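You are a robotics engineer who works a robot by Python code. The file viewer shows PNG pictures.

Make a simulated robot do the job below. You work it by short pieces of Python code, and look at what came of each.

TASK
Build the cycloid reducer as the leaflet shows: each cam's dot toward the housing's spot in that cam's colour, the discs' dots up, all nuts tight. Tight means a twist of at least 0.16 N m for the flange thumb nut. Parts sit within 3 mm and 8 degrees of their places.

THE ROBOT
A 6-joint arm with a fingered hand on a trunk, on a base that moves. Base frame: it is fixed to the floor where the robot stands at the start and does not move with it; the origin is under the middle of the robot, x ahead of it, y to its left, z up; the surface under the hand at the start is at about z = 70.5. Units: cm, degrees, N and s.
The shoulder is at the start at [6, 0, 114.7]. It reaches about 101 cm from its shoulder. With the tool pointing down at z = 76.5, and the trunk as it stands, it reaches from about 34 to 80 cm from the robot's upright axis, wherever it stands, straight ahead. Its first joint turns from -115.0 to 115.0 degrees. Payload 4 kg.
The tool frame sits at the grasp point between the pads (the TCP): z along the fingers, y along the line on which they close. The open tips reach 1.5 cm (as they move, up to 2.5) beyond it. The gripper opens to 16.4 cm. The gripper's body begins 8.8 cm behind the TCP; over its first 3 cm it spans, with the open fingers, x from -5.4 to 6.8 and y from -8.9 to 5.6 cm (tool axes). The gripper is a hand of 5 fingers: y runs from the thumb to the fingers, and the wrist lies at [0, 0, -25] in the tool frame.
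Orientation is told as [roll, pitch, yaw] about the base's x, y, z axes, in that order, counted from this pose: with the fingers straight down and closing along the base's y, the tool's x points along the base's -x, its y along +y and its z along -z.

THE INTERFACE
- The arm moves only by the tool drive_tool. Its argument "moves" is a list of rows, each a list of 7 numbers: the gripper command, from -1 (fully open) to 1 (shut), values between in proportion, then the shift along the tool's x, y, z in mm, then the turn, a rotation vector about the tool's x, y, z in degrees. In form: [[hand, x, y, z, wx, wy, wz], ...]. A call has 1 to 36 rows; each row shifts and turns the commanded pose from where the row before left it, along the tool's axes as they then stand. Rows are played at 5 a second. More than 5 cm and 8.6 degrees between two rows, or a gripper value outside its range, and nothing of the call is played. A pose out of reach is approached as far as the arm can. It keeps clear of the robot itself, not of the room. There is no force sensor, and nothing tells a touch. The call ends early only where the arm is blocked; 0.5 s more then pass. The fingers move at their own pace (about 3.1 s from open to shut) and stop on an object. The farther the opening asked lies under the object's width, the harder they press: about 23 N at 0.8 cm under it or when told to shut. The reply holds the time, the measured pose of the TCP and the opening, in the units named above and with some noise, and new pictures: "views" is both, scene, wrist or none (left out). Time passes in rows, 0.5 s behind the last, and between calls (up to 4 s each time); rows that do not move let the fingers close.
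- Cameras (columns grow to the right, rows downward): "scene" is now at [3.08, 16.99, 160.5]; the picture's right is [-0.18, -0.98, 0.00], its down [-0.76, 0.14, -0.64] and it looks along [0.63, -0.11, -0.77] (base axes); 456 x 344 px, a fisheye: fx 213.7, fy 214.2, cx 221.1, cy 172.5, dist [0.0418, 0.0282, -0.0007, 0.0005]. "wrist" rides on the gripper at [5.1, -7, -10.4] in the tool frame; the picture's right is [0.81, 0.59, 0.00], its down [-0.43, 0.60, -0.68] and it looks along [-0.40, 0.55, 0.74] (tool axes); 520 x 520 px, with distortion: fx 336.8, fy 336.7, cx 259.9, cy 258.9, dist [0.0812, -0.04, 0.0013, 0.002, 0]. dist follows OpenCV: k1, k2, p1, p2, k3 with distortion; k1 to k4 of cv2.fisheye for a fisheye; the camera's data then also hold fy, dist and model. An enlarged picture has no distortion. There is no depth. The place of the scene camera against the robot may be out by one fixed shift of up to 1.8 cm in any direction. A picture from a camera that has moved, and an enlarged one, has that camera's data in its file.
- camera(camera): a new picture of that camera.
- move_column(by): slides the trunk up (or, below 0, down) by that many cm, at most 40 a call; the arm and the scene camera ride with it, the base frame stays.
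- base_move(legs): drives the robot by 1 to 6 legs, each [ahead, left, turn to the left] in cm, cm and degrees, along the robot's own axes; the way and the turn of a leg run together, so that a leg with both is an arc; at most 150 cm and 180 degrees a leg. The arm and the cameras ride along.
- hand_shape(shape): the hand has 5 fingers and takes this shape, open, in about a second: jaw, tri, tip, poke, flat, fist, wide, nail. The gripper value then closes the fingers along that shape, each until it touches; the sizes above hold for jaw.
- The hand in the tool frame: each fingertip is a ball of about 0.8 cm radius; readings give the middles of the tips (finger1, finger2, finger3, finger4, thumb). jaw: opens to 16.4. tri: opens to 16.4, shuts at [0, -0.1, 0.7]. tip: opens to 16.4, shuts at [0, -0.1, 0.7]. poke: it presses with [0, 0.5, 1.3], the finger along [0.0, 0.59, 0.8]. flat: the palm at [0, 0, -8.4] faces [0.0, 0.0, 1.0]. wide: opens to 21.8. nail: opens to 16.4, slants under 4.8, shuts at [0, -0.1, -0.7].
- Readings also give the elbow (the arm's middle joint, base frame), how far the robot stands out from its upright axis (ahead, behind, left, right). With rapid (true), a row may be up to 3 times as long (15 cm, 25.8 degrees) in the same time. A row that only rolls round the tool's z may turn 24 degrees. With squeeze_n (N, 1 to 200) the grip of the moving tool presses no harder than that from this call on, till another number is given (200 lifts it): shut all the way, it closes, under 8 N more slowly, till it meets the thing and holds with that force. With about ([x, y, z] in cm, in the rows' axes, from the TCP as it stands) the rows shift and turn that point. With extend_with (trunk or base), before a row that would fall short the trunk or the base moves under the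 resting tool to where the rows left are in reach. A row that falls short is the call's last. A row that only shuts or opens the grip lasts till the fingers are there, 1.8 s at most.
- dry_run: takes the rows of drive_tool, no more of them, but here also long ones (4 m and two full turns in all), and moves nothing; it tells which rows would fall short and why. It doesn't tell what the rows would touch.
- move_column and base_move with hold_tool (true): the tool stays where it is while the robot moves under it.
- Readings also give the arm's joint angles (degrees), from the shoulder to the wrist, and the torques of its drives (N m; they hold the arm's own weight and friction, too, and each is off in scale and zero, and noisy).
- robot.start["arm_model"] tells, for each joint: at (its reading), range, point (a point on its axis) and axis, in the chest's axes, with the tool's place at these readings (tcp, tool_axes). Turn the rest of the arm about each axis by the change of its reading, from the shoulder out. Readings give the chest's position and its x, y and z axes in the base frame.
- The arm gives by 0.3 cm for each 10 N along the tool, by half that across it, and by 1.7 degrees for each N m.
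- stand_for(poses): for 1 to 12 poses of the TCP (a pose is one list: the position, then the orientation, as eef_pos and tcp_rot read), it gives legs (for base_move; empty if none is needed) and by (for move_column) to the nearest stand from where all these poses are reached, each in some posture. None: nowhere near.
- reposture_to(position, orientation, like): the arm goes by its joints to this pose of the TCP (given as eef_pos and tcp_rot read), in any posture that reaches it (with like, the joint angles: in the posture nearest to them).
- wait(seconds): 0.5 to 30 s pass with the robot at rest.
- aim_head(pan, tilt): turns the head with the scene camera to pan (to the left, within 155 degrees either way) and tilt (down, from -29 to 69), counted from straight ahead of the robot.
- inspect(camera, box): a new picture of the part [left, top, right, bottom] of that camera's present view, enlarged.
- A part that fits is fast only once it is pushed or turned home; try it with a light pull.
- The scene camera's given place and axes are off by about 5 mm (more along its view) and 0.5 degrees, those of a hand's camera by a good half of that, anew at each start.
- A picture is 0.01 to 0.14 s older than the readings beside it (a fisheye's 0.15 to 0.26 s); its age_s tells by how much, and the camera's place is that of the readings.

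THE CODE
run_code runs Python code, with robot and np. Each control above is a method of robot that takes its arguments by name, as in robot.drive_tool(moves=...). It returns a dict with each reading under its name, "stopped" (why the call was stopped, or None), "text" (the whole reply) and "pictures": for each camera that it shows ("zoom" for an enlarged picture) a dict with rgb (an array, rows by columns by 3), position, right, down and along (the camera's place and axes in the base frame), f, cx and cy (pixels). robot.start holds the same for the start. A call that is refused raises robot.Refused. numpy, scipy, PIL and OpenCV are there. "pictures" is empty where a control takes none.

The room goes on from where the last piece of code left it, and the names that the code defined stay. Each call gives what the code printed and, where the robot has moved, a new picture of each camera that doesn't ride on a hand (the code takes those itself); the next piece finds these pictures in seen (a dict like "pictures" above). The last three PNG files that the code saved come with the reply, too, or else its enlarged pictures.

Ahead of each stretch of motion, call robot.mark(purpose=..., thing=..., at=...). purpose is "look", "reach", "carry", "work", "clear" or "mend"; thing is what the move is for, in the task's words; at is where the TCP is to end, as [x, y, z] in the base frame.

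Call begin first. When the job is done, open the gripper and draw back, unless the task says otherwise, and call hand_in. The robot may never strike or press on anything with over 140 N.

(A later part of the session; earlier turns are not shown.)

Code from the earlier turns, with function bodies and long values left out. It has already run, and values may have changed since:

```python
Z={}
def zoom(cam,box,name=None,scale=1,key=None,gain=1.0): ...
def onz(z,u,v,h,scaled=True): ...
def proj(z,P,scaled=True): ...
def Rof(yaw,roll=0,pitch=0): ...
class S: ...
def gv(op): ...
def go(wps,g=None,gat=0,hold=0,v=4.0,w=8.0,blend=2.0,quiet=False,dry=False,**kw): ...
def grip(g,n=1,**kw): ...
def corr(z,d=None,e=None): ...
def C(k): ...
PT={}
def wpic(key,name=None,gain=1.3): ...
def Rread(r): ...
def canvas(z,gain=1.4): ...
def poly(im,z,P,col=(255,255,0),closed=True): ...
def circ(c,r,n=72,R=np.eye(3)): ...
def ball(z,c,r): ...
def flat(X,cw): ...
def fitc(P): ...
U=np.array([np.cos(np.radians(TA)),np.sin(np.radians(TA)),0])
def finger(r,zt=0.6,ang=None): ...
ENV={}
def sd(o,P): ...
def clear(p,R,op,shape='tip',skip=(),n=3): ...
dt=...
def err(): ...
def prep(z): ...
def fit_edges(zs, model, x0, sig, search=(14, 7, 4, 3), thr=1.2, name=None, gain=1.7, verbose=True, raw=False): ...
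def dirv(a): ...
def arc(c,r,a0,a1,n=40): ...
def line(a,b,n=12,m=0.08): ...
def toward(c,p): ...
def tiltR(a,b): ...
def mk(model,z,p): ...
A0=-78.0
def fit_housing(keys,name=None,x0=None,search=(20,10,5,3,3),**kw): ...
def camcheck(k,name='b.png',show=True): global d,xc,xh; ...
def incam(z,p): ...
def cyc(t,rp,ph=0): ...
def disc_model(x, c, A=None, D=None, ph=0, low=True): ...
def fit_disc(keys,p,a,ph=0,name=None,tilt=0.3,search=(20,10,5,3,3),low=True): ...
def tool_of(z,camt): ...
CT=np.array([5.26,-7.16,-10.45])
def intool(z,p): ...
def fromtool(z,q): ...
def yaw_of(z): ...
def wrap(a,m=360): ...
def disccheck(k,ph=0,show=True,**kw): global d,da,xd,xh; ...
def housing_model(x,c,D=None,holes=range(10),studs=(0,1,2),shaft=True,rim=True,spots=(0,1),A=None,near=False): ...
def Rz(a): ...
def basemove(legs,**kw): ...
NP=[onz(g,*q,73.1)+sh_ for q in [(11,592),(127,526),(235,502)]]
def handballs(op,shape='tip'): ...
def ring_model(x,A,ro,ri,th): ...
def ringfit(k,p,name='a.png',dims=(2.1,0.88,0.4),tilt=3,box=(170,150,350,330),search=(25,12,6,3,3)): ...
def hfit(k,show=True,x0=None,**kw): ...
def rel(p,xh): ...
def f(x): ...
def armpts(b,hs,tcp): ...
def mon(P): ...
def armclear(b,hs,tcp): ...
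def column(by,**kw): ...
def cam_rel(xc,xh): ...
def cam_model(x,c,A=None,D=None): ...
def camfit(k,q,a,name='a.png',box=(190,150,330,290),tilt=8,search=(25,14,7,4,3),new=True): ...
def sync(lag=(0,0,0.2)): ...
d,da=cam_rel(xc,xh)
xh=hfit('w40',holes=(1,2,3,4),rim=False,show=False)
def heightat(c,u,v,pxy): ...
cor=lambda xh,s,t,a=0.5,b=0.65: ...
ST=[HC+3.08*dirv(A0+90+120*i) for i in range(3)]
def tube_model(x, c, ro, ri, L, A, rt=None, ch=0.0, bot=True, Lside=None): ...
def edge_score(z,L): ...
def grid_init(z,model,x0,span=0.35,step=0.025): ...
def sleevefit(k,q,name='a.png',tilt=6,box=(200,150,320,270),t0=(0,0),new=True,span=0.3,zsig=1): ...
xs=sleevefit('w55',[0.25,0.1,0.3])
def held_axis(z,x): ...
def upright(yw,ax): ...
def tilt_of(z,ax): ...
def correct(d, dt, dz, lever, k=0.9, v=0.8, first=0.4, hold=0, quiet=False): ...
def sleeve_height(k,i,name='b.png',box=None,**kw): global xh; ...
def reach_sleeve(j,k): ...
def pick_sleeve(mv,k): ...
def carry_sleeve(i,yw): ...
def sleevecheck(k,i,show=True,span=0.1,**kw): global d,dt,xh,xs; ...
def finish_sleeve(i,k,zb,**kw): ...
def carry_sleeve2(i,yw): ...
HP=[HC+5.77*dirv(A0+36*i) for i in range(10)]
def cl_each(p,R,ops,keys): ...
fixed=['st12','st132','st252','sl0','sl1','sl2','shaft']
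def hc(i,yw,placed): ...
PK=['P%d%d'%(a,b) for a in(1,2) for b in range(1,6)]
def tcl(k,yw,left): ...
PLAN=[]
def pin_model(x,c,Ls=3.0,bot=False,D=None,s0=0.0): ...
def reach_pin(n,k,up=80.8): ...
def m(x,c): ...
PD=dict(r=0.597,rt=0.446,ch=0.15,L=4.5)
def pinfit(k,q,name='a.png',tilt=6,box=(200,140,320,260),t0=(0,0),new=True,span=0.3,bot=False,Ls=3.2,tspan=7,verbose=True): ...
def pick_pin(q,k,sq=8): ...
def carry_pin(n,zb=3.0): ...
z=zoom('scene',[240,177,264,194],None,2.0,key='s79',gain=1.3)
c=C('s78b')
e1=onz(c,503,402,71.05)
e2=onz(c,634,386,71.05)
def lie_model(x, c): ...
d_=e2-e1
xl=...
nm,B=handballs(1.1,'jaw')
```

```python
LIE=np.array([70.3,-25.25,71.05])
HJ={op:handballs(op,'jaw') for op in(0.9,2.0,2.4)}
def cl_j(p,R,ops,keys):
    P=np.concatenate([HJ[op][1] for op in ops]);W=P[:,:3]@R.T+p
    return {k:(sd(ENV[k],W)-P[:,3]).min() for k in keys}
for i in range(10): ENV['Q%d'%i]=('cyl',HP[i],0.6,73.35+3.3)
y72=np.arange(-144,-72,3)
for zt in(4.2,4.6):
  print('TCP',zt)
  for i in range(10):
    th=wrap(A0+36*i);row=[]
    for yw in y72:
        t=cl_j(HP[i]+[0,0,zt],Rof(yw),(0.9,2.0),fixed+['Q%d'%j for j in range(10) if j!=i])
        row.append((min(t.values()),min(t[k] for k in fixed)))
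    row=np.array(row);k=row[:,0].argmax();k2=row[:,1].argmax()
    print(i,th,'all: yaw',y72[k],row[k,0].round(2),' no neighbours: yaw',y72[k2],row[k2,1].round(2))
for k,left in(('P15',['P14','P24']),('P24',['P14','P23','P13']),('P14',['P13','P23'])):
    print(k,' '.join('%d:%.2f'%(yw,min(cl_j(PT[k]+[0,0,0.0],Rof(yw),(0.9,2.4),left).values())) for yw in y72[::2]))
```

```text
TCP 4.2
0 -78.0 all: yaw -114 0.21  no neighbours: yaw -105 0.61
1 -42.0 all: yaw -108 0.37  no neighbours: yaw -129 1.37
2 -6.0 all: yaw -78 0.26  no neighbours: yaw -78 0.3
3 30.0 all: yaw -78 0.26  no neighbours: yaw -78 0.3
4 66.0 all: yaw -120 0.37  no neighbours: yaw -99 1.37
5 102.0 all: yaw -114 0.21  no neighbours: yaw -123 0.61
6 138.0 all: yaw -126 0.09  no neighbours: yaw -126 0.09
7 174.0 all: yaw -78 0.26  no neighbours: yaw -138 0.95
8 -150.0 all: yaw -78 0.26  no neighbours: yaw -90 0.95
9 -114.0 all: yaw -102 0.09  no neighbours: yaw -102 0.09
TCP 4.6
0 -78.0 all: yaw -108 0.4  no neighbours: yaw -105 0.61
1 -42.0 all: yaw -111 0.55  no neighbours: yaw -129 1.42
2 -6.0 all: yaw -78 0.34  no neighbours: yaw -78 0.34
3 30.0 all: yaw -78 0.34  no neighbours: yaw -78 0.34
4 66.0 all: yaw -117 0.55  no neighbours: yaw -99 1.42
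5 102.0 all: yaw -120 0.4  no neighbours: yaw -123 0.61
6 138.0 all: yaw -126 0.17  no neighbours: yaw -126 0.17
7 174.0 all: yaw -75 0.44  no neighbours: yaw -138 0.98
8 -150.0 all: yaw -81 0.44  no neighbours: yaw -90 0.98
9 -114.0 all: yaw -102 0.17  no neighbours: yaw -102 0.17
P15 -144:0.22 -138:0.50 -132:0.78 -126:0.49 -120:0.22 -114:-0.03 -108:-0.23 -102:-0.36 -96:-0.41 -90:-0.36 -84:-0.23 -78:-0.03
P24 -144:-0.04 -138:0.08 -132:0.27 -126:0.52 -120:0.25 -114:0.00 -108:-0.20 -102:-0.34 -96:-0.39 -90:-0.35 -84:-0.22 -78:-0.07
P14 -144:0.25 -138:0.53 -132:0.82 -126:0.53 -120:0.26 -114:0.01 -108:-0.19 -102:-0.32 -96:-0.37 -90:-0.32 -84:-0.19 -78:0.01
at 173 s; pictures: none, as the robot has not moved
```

```python
NOM=[(0,-105),(1,-108),(2,-78),(3,-6),(5,21),(4,24),(9,-102),(6,-198),(7,-222),(8,-222)]
PKO=['P15','P24','P14','P23','P13','P22','P12','P21','P11','P12']
PLAN=[];placed=[];left=[k for k in PK if k!='P25'];prev=-124
for n,((h,y0),pk) in enumerate(zip(NOM,PKO)):
    ys=np.arange(y0-24,y0+25,3);cs=[min(cl_j(HP[h]+[0,0,4.1],Rof(y),(0.9,2.0),fixed+['Q%d'%j for j in placed]).values()) for y in ys];yh=int(ys[int(np.argmax(np.minimum(cs,0.9)-0.002*np.abs(ys-y0)))])
    oth=[q for q in left if q!=pk]+['N0']
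    ys=np.arange(min(prev,yh)-36,max(prev,yh)+37,3);c2=np.array([min(cl_j(PT[pk],Rof(y),(0.9,2.4),oth).values()) for y in ys])
    cost=-60*np.minimum(c2,0.8)+0.5*(np.maximum(np.abs(ys-prev),40)+np.maximum(np.abs(ys-yh),40))+0.1*np.abs(ys-yh);k=int(cost.argmin())
    PLAN.append((pk,int(ys[k]),h,yh));print(PLAN[-1],round(max(cs),2),round(c2[k],2))
    placed.append(h);prev=yh
    if pk in left:left.remove(pk)
GP=np.array([0.0,0.0,0.0])
robot.mark(purpose='reach',thing='ring pin',at=[PT['P15'][0],PT['P15'][1],75.4])
r=robot.hand_shape(shape='jaw');S.g=-1.0;print(r['fingertips'],r['eef_pos'])
def reach_pin(n,up=80.6,hold=0,gat=0.9,**kw):
    pk,yw=PLAN[n][:2];P=PT[pk]+[0.15,0,0]
    robot.mark(purpose='reach',thing='ring pin',at=[P[0],P[1],75.4])
    e0=np.array([0.08,-0.25,0.2]);Rn=Rof(yw);tg=P
    W=[(np.r_[S.p[:2],up],None,2)] if S.p[2]<up-0.2 else []
    return go(W+[(np.r_[tg[:2],up-0.8]-e0,Rn,4),(np.r_[tg[:2],77.6]-e0,None,2)],g=gv(2.4),gat=gat,blend=1.5,hold=hold,**kw)
r=reach_pin(0,gat=0,hold=4,squeeze_n=200);print(r['fingertips'])
z=zoom('wrist',[200,140,320,260],'a.png',1.8,key='w80',gain=1.3);wpic('w80f','b.png')
```

```text
('P15', -133, 0, -105) 0.61 0.74
('P24', -126, 1, -108) 0.33 0.52
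('P14', -60, 2, -78) 0.2 0.82
('P23', -54, 3, -6) 0.2 0.49
('P13', 12, 5, 21) 0.61 0.76
('P22', 18, 4, 24) 0.33 0.51
('P12', -60, 9, -102) 0.05 0.79
('P21', -183, 6, -198) 0.05 0.9
('P11', -222, 7, -222) 0.2 15.36
('P12', -222, 8, -222) 0.2 11.73
[[8.65, -2.83, 0.64], [4.82, 6.64, 1.04], [-4.9, 6.62, 1.06], [-8.61, -2.78, 0.66], [0.03, -8.6, 0.9]] [53.87, -28.99, 81.18]
t 177.0 pos [73.61, -15.62, 77.54] rot [0.1, 0.0, -133.2] open 2.47 err [ 0.2  -0.21  0.14] [-0.1 -0.1 -0.2] stopped None
   j [2.5, 54.5, 0.0, 87.1, -0.1, 38.2, 41.2] tq [-1.3, -24.4, 0.27, -7.91, 0.04, 0.04, -0.1]
[[1.89, -0.62, 0.73], [1.16, 1.61, 0.67], [-1.17, 1.61, 0.7], [-1.89, -0.6, 0.58], [0.0, -2.11, 0.69]]
at 177 s; pictures: scene, a.png, b.png
```

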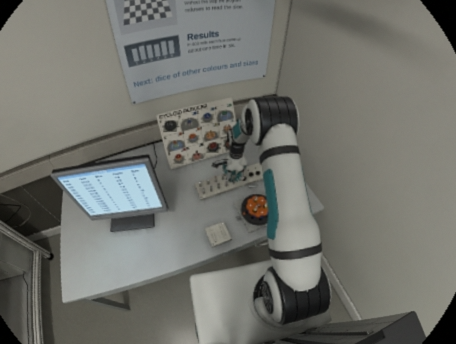

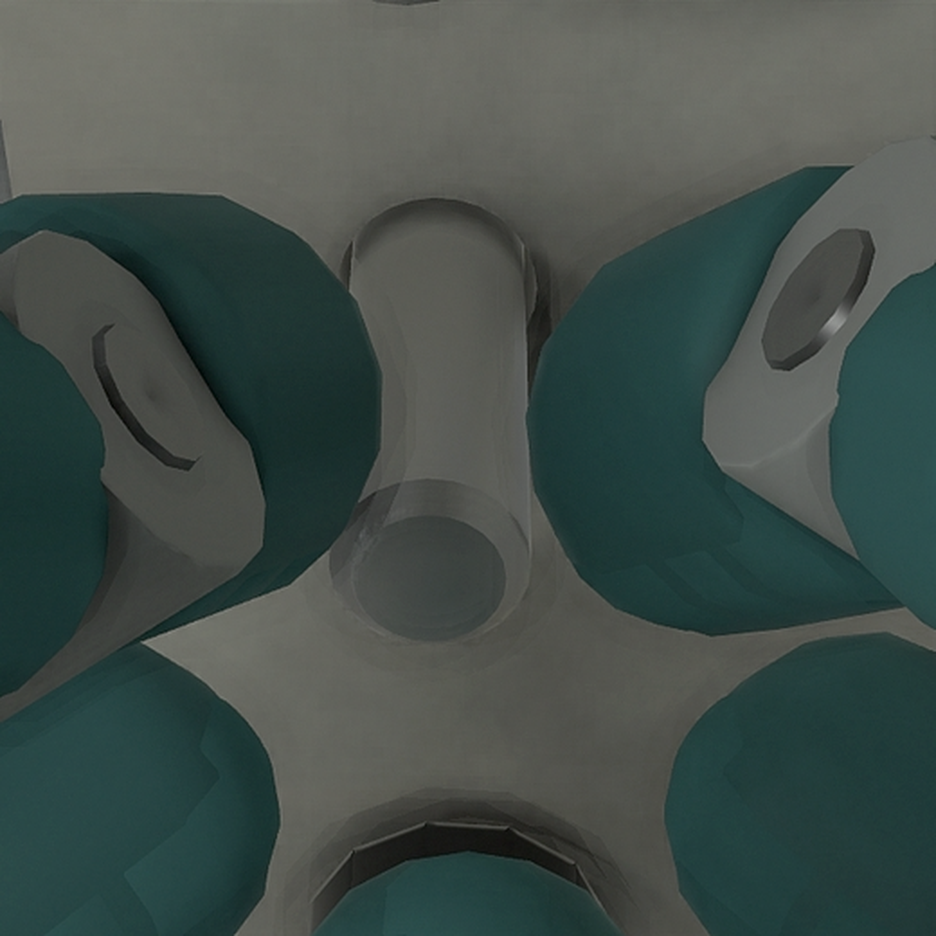

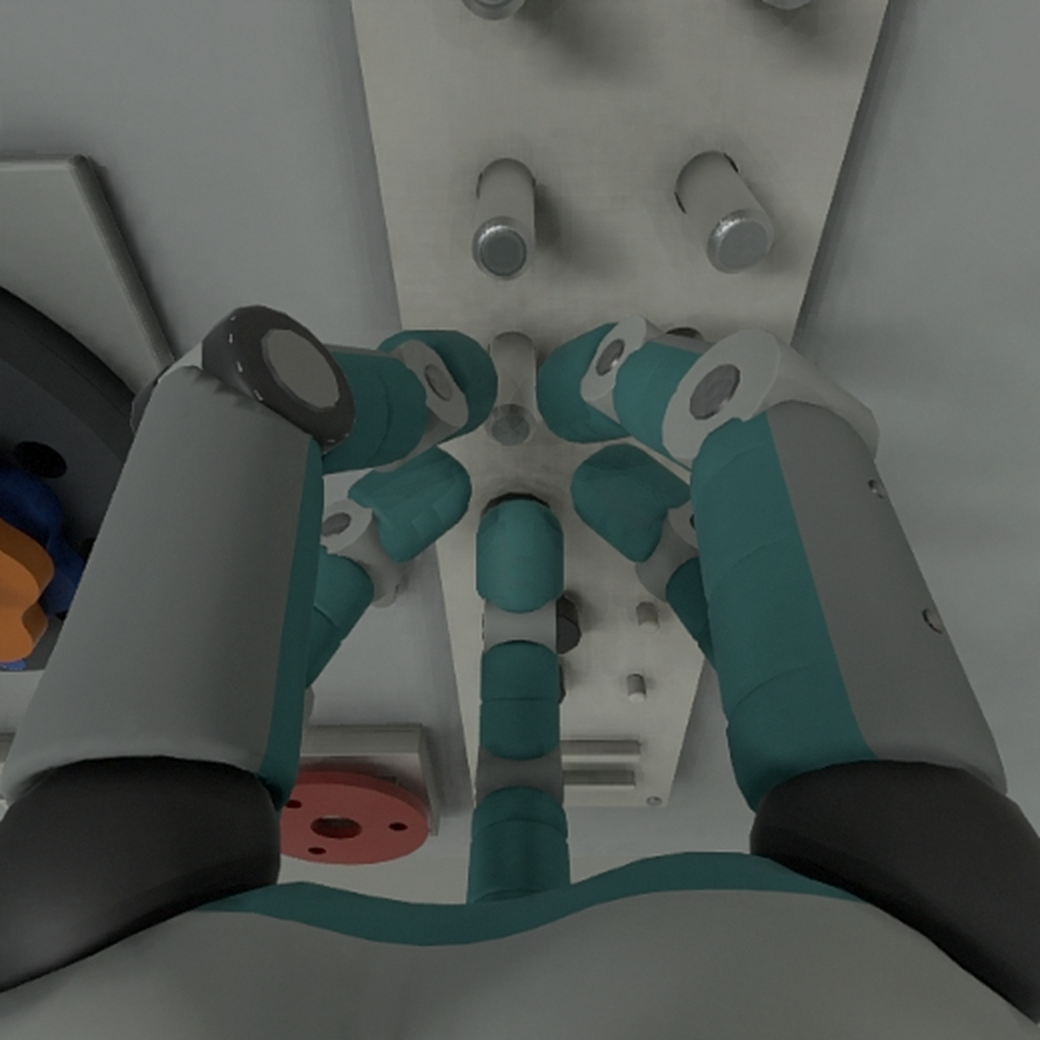

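```python
def tray_pin(k,pk,name='a.png',new=True):
    z=zoom('wrist',[200,140,320,260],None,1.8,key=k) if new else Z[k];P=PT[pk]+[0.15,0,0.1]
    def m(x,c):
        A=toward(c,x[:3]);return pin_model(x,c,Ls=2.6)+[arc([x[0],x[1],x[2]-3.39],0.671,A-90,A+90,40)]
    x=grid_init(z,lambda x,c:[m(x,c)[i] for i in(0,1,4)],list(P)+[0,0],0.5)
    x=fit_edges(z,m,x,[1,1,1,.05,.05],search=(8,5,3),thr=0.6,name=name,gain=1.4)
    q=intool(z,x[:3]);print('pin in tool',q);return q
def pick_pin(q,k,sq=8):
    mv=S.R@(q-GP);mv[2]-=0.1
    r=go([(S.p+[mv[0]*0.9,mv[1]*0.9,-0.5],None,0.8),(S.p+[mv[0]*0.9,mv[1]*0.9,mv[2]],None,0.8)],blend=0.2,quiet=True)
    r=grip(1.0,n=4,squeeze_n=sq);print(r['fingertips'])
q=tray_pin('w80','P15',new=False)
if np.hypot(*q[:2])<0.5 and 1.8<q[2]<2.7:
    pick_pin(q,'w81')
    z=zoom('wrist',[200,140,320,260],'c.png',1.8,key='w81',gain=1.4)
```

```text
fit [ 73.582 -15.736  75.208   0.007  -0.018] n 116 of 192 inl 101 med 0.23
pin in tool [-0.178 -0.058  2.267]
t 179.8 pos [73.43, -15.64, 75.13] rot [0.1, 0.0, -133.2] open 0.63 err [ 0.16 -0.15  0.1 ] [-0.1 -0.1 -0.2] stopped None
   j [2.6, 57.2, 0.0, 86.2, -0.1, 36.5, 41.1] tq [-0.94, -24.11, 0.3, -8.21, 0.01, -0.14, -0.1]
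[[1.18, -0.4, 0.66], [0.69, 1.03, 0.75], [-0.65, 0.99, 0.7], [-1.11, -0.36, 0.74], [-0.03, -1.08, 0.66]]
at 180 s; pictures: scene, a.png, c.png
```

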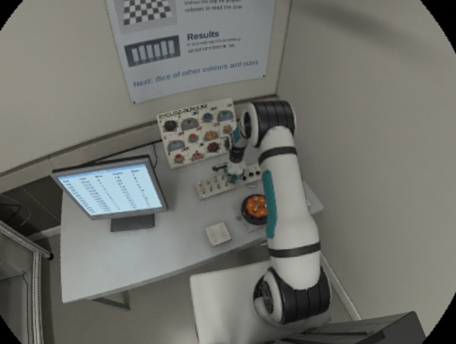

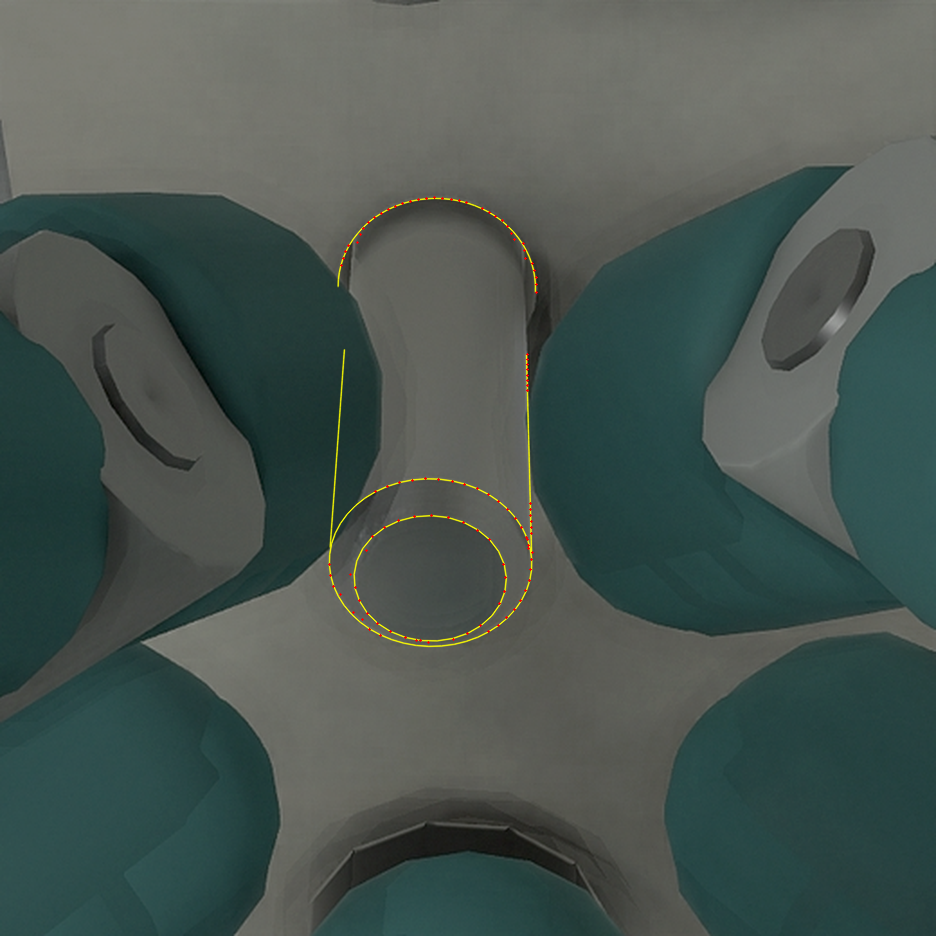

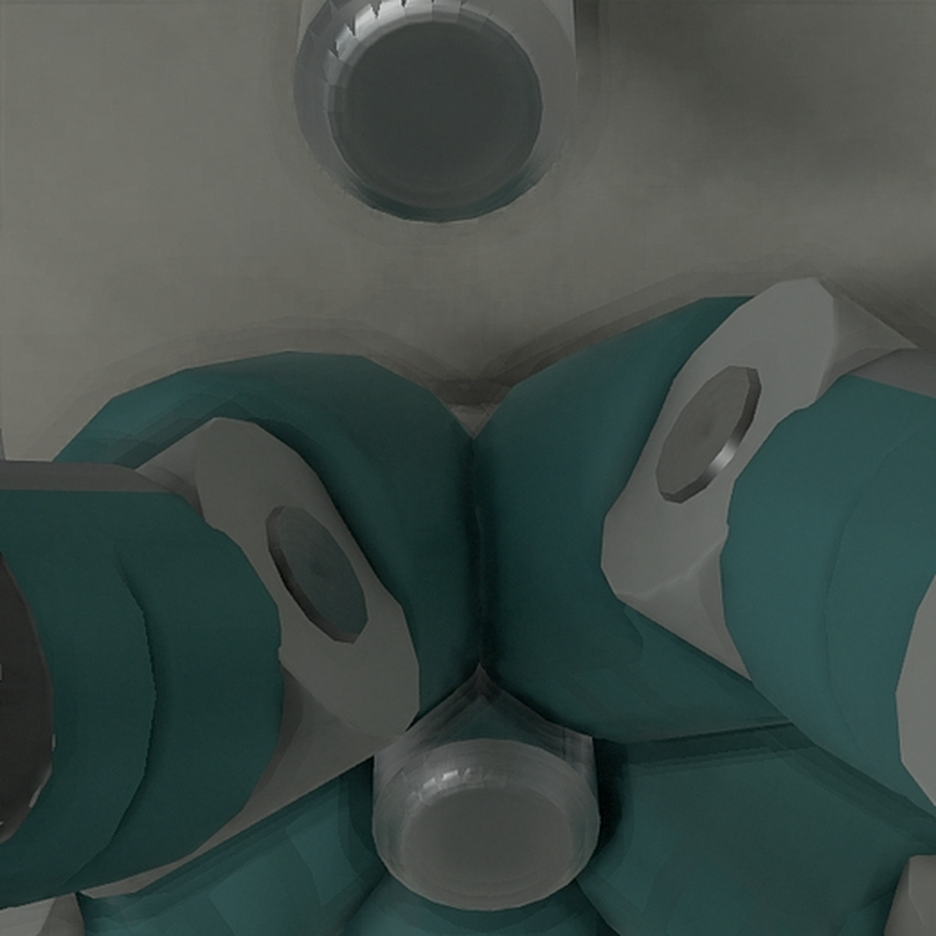

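```python
def topfit(k,q,name=None,box=(200,150,320,270),new=True,span=0.3,t0=(0,0),verbose=True):
    z=zoom('wrist',box,None,1.8,key=k) if new else Z[k];p=fromtool(z,q)
    m=lambda x,c:pin_model(x,c)[:2]
    x=grid_init(z,m,list(p)+list(t0),span)
    x=fit_edges(z,m,x,[1,1,1,.5,.5],search=(5,3,3),thr=0.6,name=name,gain=1.5,verbose=verbose)
    return intool(z,x[:3])
print(topfit('w81',GP,new=False))
robot.mark(purpose='carry',thing='ring pin',at=[HP[0][0],HP[0][1],77.5])
r=go([(S.p+[0,0,2.0],None,0.7)]);print(r['fingertips'])
print(topfit('w82',GP,name='a.png'))
zoom('wrist',[220,150,300,230],'b.png',1.8,gain=1.4,key='w82b')
```

```text
fit [ 73.675 -15.64   75.437  -1.338  -0.054] n 43 of 80 inl 24 med 0.64
[ 0.187 -0.011 -0.166]
t 181.1 pos [73.35, -15.71, 77.21] rot [0.2, 0.0, -133.2] open 0.63 err [ 0.08 -0.22  0.18] [-0.1 -0.1 -0.2] stopped None
   j [2.6, 54.7, 0.0, 87.4, -0.1, 37.7, 41.2] tq [-1.45, -24.71, 0.29, -7.62, -0.01, 0.07, -0.05]
[[1.18, -0.31, 0.63], [0.69, 1.03, 0.75], [-0.65, 0.99, 0.7], [-1.11, -0.36, 0.74], [-0.03, -1.08, 0.66]]
fit [ 73.748 -15.781  77.287   0.039   0.047] n 30 of 80 inl 30 med 0.15
[ 0.091  0.1   -0.141]
at 181 s; pictures: scene, a.png, b.png
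```

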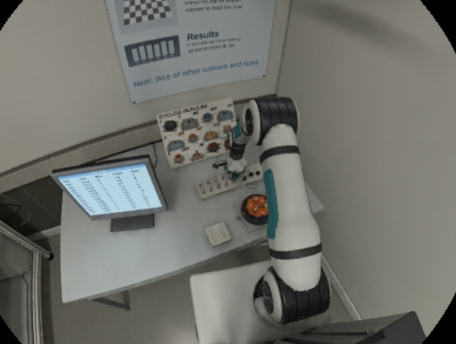

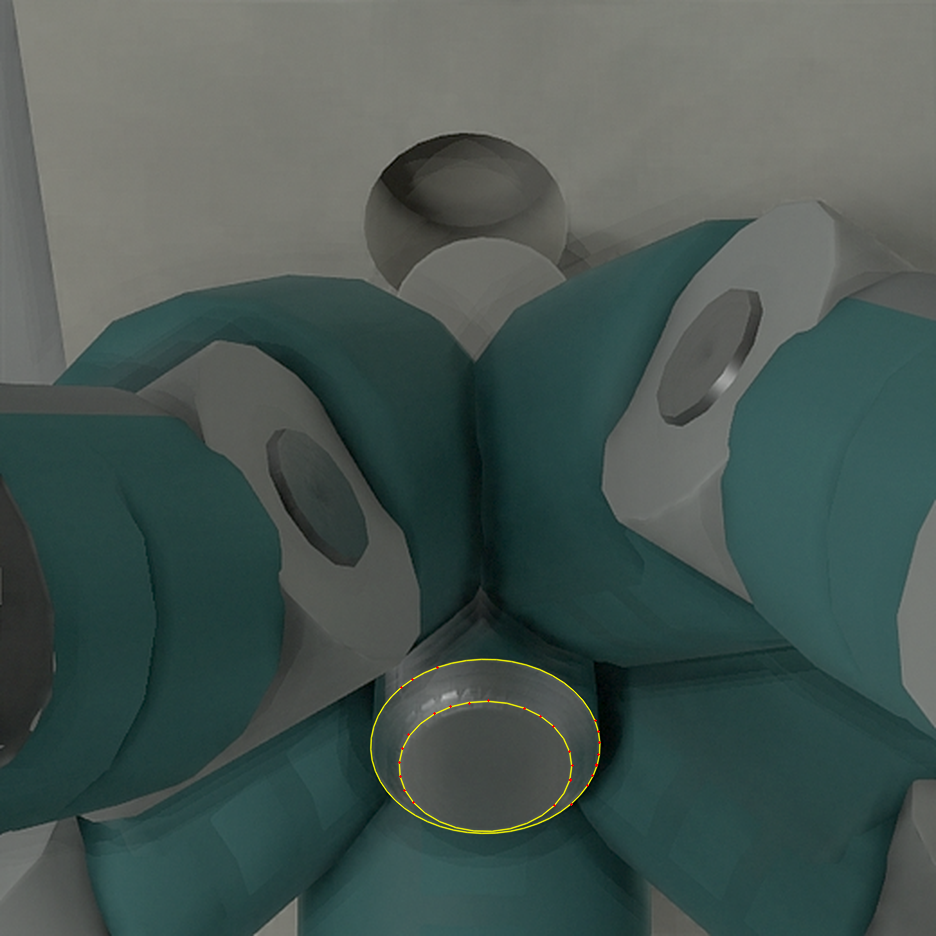

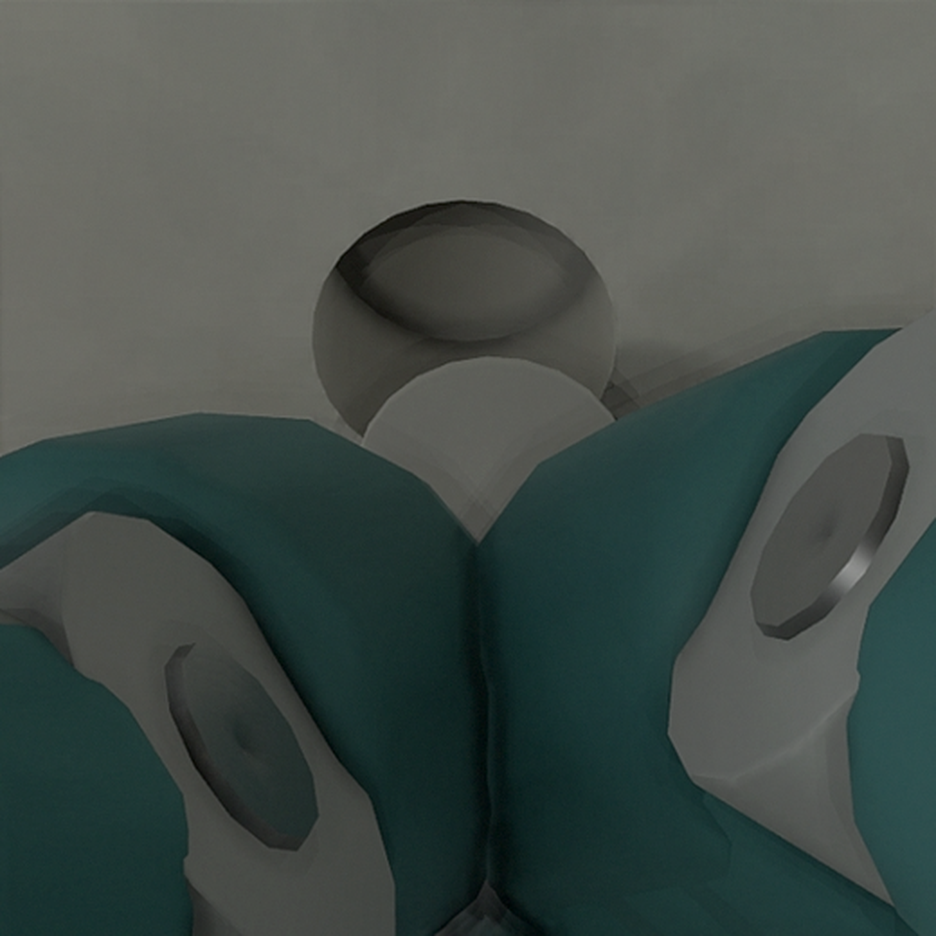

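```python
z=Z['w82b'];c=corr(z);p0=onz(c,464,335,71.9);A=toward(c,p0)
m=lambda x,c:[arc(x[:3],0.671,A-110,A+110,50),arc(x[:3]-[0,0,x[3]],0.671,A+180-50,A+180+50,30)]
for d0 in(0.8,1.0,1.2):
    x=fit_edges(z,m,list(p0)+[d0],[1,1,1,1],search=(14,8,4,3),thr=0.6,name='a.png' if d0==1.0 else None)
def foot_model(x,c,L,w=62):
    T=tiltR(x[3],x[4]);v=T.T@(c['position']-x[:3]);a=np.degrees(np.arctan2(v[1],v[0]))
    return [arc([0,0,-L+PD['ch']],PD['r'],a-w,a+w,40)@T.T+x[:3]]
z=Z['w82'];p=fromtool(z,[0.09,0.1,-0.14])
for L in(4.2,4.3,4.4,4.5,4.6):
    m=lambda x,c:pin_model(x,c)[:2]+foot_model(x,c,L)
    x=fit_edges([z,Z['w82b']],m,list(p)+[0,0],[1,1,1,6,6],search=(12,8,4,3),thr=0.6,name='b.png' if L==4.4 else None);print(L,*held_axis(z,x))
```

```text
fit [ 73.612 -15.669  71.994   1.008] n 63 of 80 inl 57 med 0.13
fit [ 73.612 -15.667  71.998   1.093] n 62 of 80 inl 57 med 0.13
fit [ 73.612 -15.667  71.998   1.184] n 73 of 80 inl 71 med 0.12
fit [ 73.737 -15.734  77.334   2.183   0.202] n 95 of 240 inl 84 med 0.41
4.2 [ 0.118  0.061 -0.189] [ 0.029 -0.03   0.999]
fit [ 73.742 -15.753  77.313   1.395   0.113] n 101 of 240 inl 96 med 0.3
4.3 [ 0.107  0.078 -0.167] [ 0.02  -0.019  1.   ]
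fit [ 73.747 -15.776  77.288   0.673  -0.036] n 106 of 240 inl 103 med 0.25
4.4 [ 0.094  0.096 -0.143] [ 0.012 -0.009  1.   ]
fit [ 73.75  -15.793  77.272  -0.025  -0.162] n 106 of 240 inl 104 med 0.19
4.5 [ 0.084  0.11  -0.126] [0.005 0.001 1.   ]
fit [ 73.754 -15.811  77.251  -0.676  -0.299] n 106 of 240 inl 104 med 0.2
4.6 [ 0.073  0.126 -0.106] [-0.002  0.011  1.   ]
at 181 s; pictures: a.png, b.png
```

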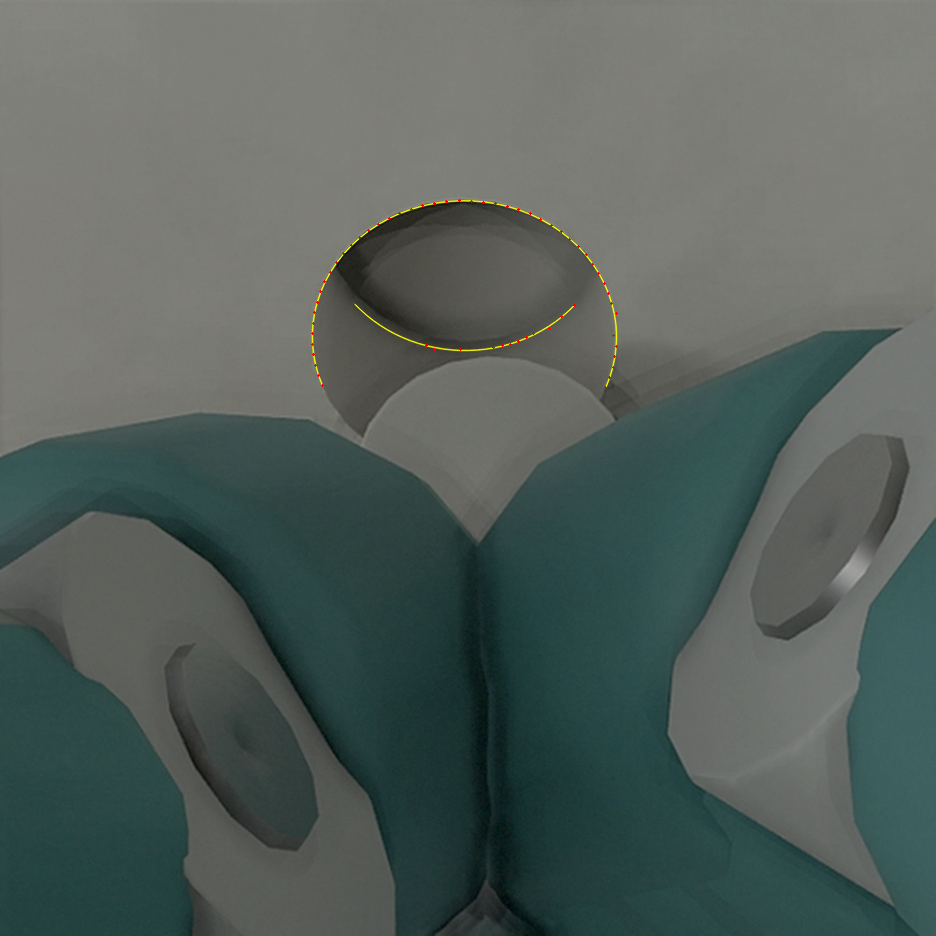

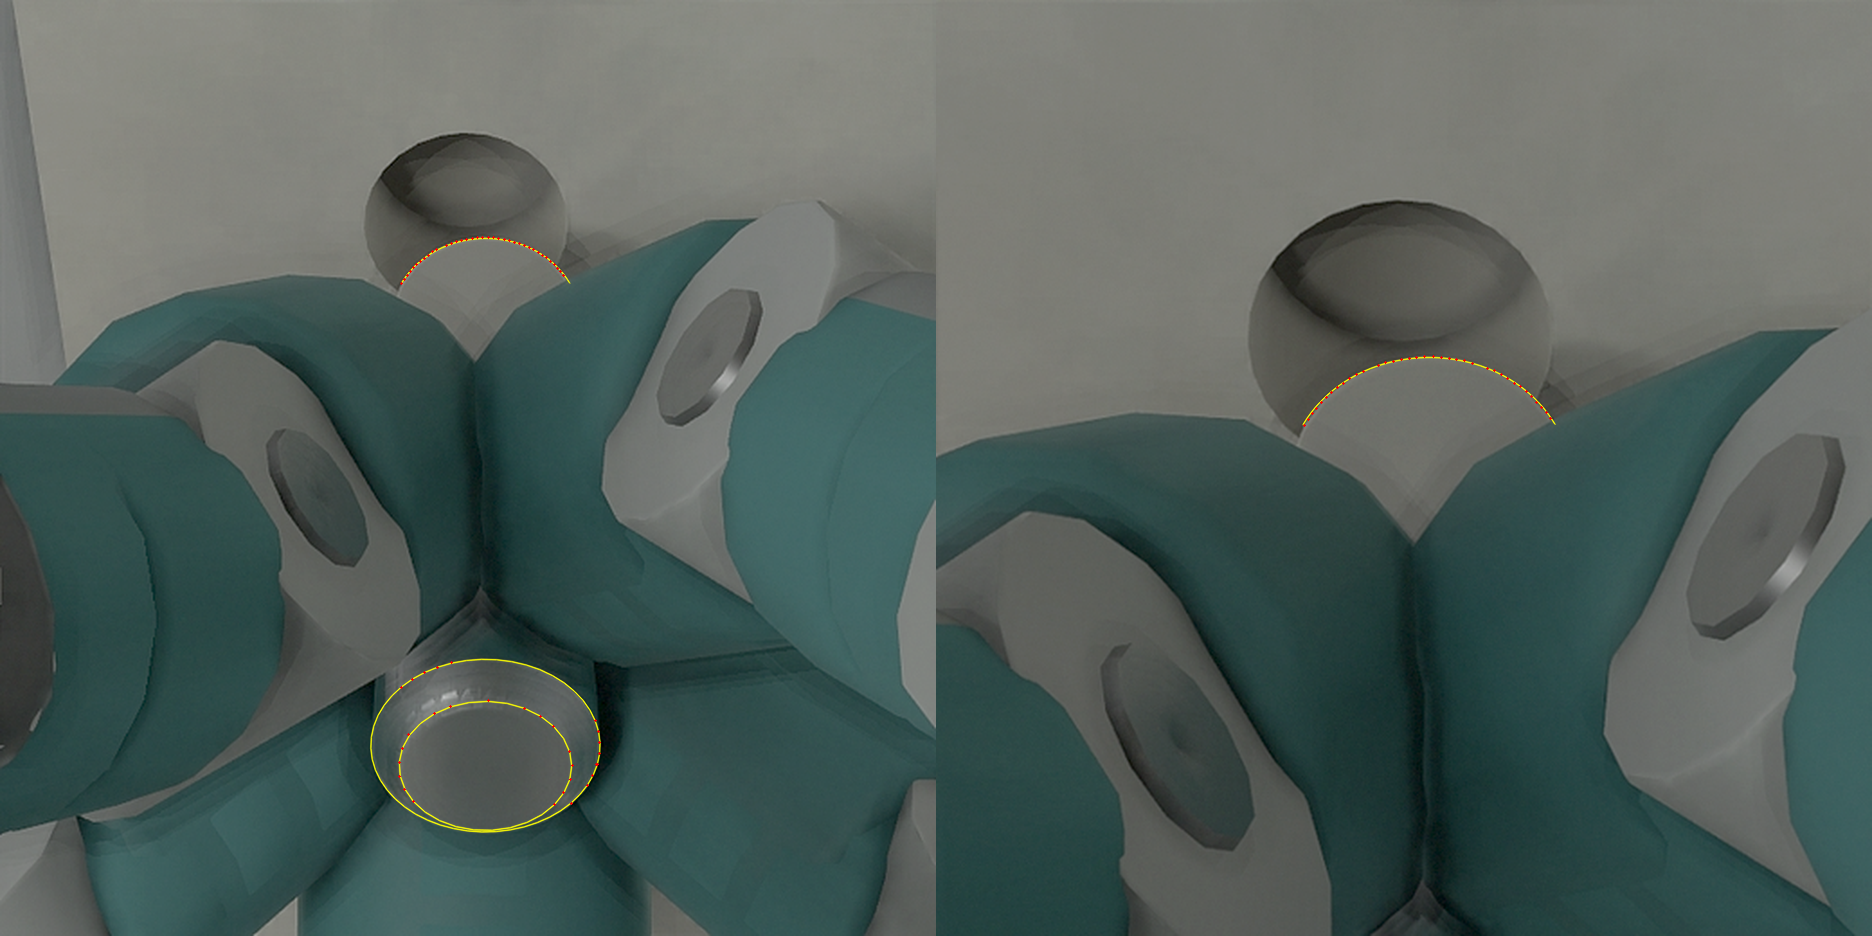

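```python
PD['L']=4.6
S.held,S.ax=held_axis(z,x)
def carry_pin(n,zb=2.9,lifted=False):
    h,yw=PLAN[n][2:];P=HP[h]+0.05*dirv(A0+36*h)
    robot.mark(purpose='carry',thing='ring pin',at=[P[0],P[1],77.4])
    Rn=Rof(yw);tg=P+[0,0,zb]-Rn@(S.held+PD['L']*S.ax);e0=np.array([0.15,-0.2,0.2])
    u=tg[:2]-S.p[:2];u/=np.linalg.norm(u)
    a=S.p[:2];dm=min(np.linalg.norm((s[:2]-a)-u*np.clip((s[:2]-a)@u,0,np.linalg.norm(tg[:2]-a))) for s in ST)
    top=84.0 if dm<2.0 else 82.5
    W=[] if lifted else [(S.p+[0,0,1.6],None,0.8)]
    return go(W+[(np.r_[S.p[:2],81.2],None,2.5),(np.r_[S.p[:2]+5*u,top],None,3.5),(np.r_[tg[:2],top]-e0*[1,1,0],Rn,4),(tg-e0,None,1.2)],blend=1.0,hold=0)
def heldpin(k,name='b.png',q=None,verbose=True):
    z=zoom('wrist',[200,150,320,270],None,1.8,key=k);q=S.held if q is None else q
    pt,Rt=tool_of(z,CT);t0=tilt_of(z,S.ax);c=corr(z)
    mt=lambda x,c:pin_model(x,c)[:2];mf=lambda x,c:foot_model(x,c,PD['L'])
    best=(-1,None)
    for dz in np.arange(-0.4,0.41,0.02):
        y=np.r_[fromtool(z,[0.07,0.12,q[2]+dz]),t0];s=edge_score(z,mt(y,c))
        if s>best[0]:best=(s,y)
    x=best[1];best=(-1,None)
    for a in np.arange(-5,5.1,0.33):
        for b in np.arange(-5,5.1,0.33):
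            y=x.copy();y[3:]+=[a,b];s=edge_score(z,mf(y,c))
            if s>best[0]:best=(s,y)
    x=fit_edges(z,lambda x,c:mt(x,c)+mf(x,c),best[1],[.02,.02,1,4,4],search=(5,3,3),thr=0.6,name=name,gain=1.5,verbose=verbose)
    S.held,S.ax=held_axis(z,x)
    if verbose:print('held',S.held,S.ax)
    return x
def pincheck(k,h,show=True,**kw):
    global xh,xs,d,dt
    xh=hfit(k,show=show,**kw);xs=heldpin(k+'_s')
    d=rel(xs[:3]+tiltR(xs[3],xs[4])@[0,0,-PD['L']],xh)-5.77*dirv(xh[3]+36*h);dt=xs[3:]-xh[4:]
    e=dirv(A0+36*h);print('foot off hole',d.round(3),'radial',(d@e).round(3),'tilt',dt.round(2))
r=carry_pin(0,lifted=True);print(r['fingertips'])
pincheck('w83',0,holes=(7,8,9,1,2),studs=(0,2),rim=False,spots=())
```

```text
t 183.7 pos [57.2, -29.26, 80.68] rot [0.4, 0.2, -105.6] open 0.01 err [-0.07 -0.23  0.14] [ 0.1 -0.4 -0.6] stopped None
   j [20.9, 36.9, 0.0, 117.2, 0.9, 25.5, -5.6] tq [-1.32, -19.08, 0.28, -5.85, -0.08, 0.05, -0.06]
[[0.84, -0.17, 0.79], [0.47, 0.82, 1.11], [-0.55, 0.71, 0.96], [-0.67, -0.26, 1.16], [0.05, -0.79, 0.78]]
fit [ 56.358 -23.491  73.375 -77.811   0.131  -0.061] n 163 of 400 inl 132 med 0.28
fit [ 57.294 -29.314  80.659   3.319   3.599] n 28 of 120 inl 20 med 0.51
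held [0.078 0.127 0.049] [ 0.038 -0.078  0.996]
foot off hole [-0.568  0.089  2.713] radial -0.205 tilt [3.19 3.66]
at 186 s; pictures: scene, a.png, b.png
```

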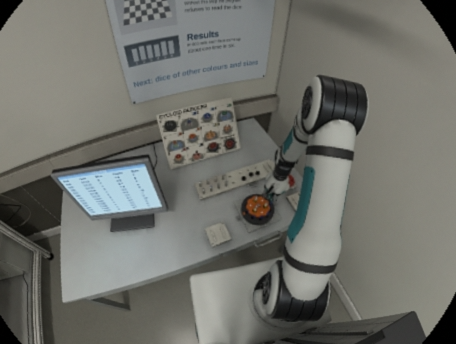

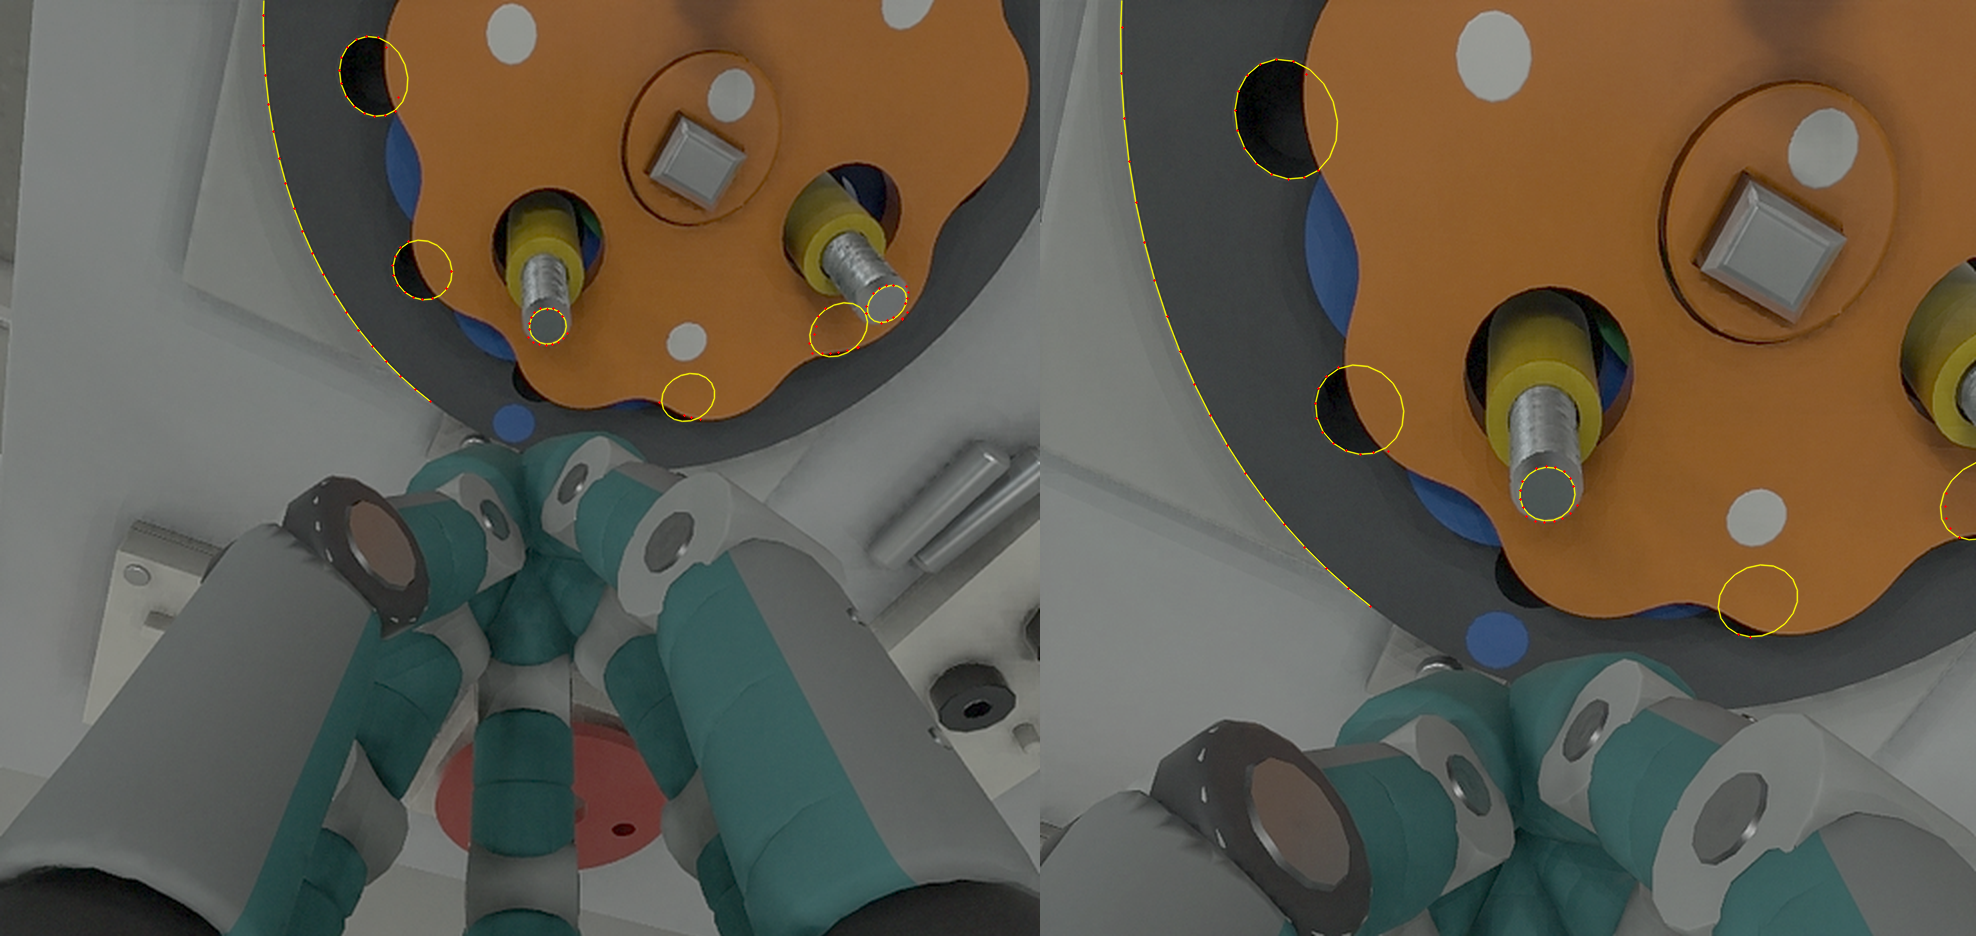

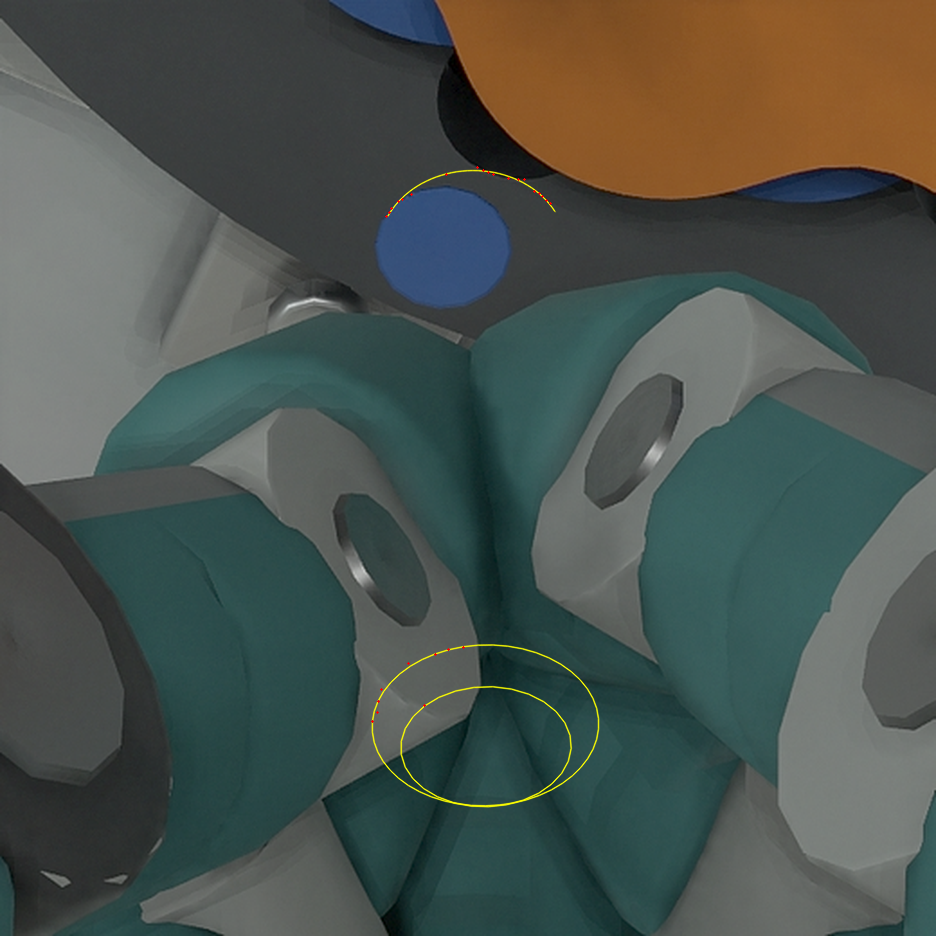

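```python
z=zoom('scene',[215,155,285,225],'a.png',2.2,key='s84',gain=1.3)
z=zoom('wrist',[370,150,520,300],'b.png',1.8,key='w84',gain=1.3)
print(S.last['text'])
```

```text
time: 183.7
eef_pos: [57.2, -29.26, 80.68]
tcp_rot: [0.4, 0.2, -105.6]
opening: 0.01
shape: jaw
fingertips: [[0.84, -0.17, 0.79], [0.47, 0.82, 1.11], [-0.55, 0.71, 0.96], [-0.67, -0.26, 1.16], [0.05, -0.79, 0.78]]
joint angles: [20.9, 36.9, 0.0, 117.2, 0.9, 25.5, -5.6]
joint torques: [-1.32, -19.08, 0.28, -5.85, -0.08, 0.05, -0.06]
elbow: [37.2, -22.15, 140.83]
joints allow a turn about the tool's z of: [170.0, -160.0]
trunk travel left (down, up): [-67.4, 31.6]
robot x, y, heading: [8.45, -13.54, 0.2]
stands out: [54.5, 34.8, 31.5, 31.5]
chest position: [8.41, -13.66, 114.57]
chest axes: [[1.0, 0.0088, -0.0014], [-0.0088, 1.0, -0.0002], [0.0014, 0.0002, 1.0]]
head pan, tilt: [-10.1, 50.3]
at 189 s; pictures: a.png, b.png
```

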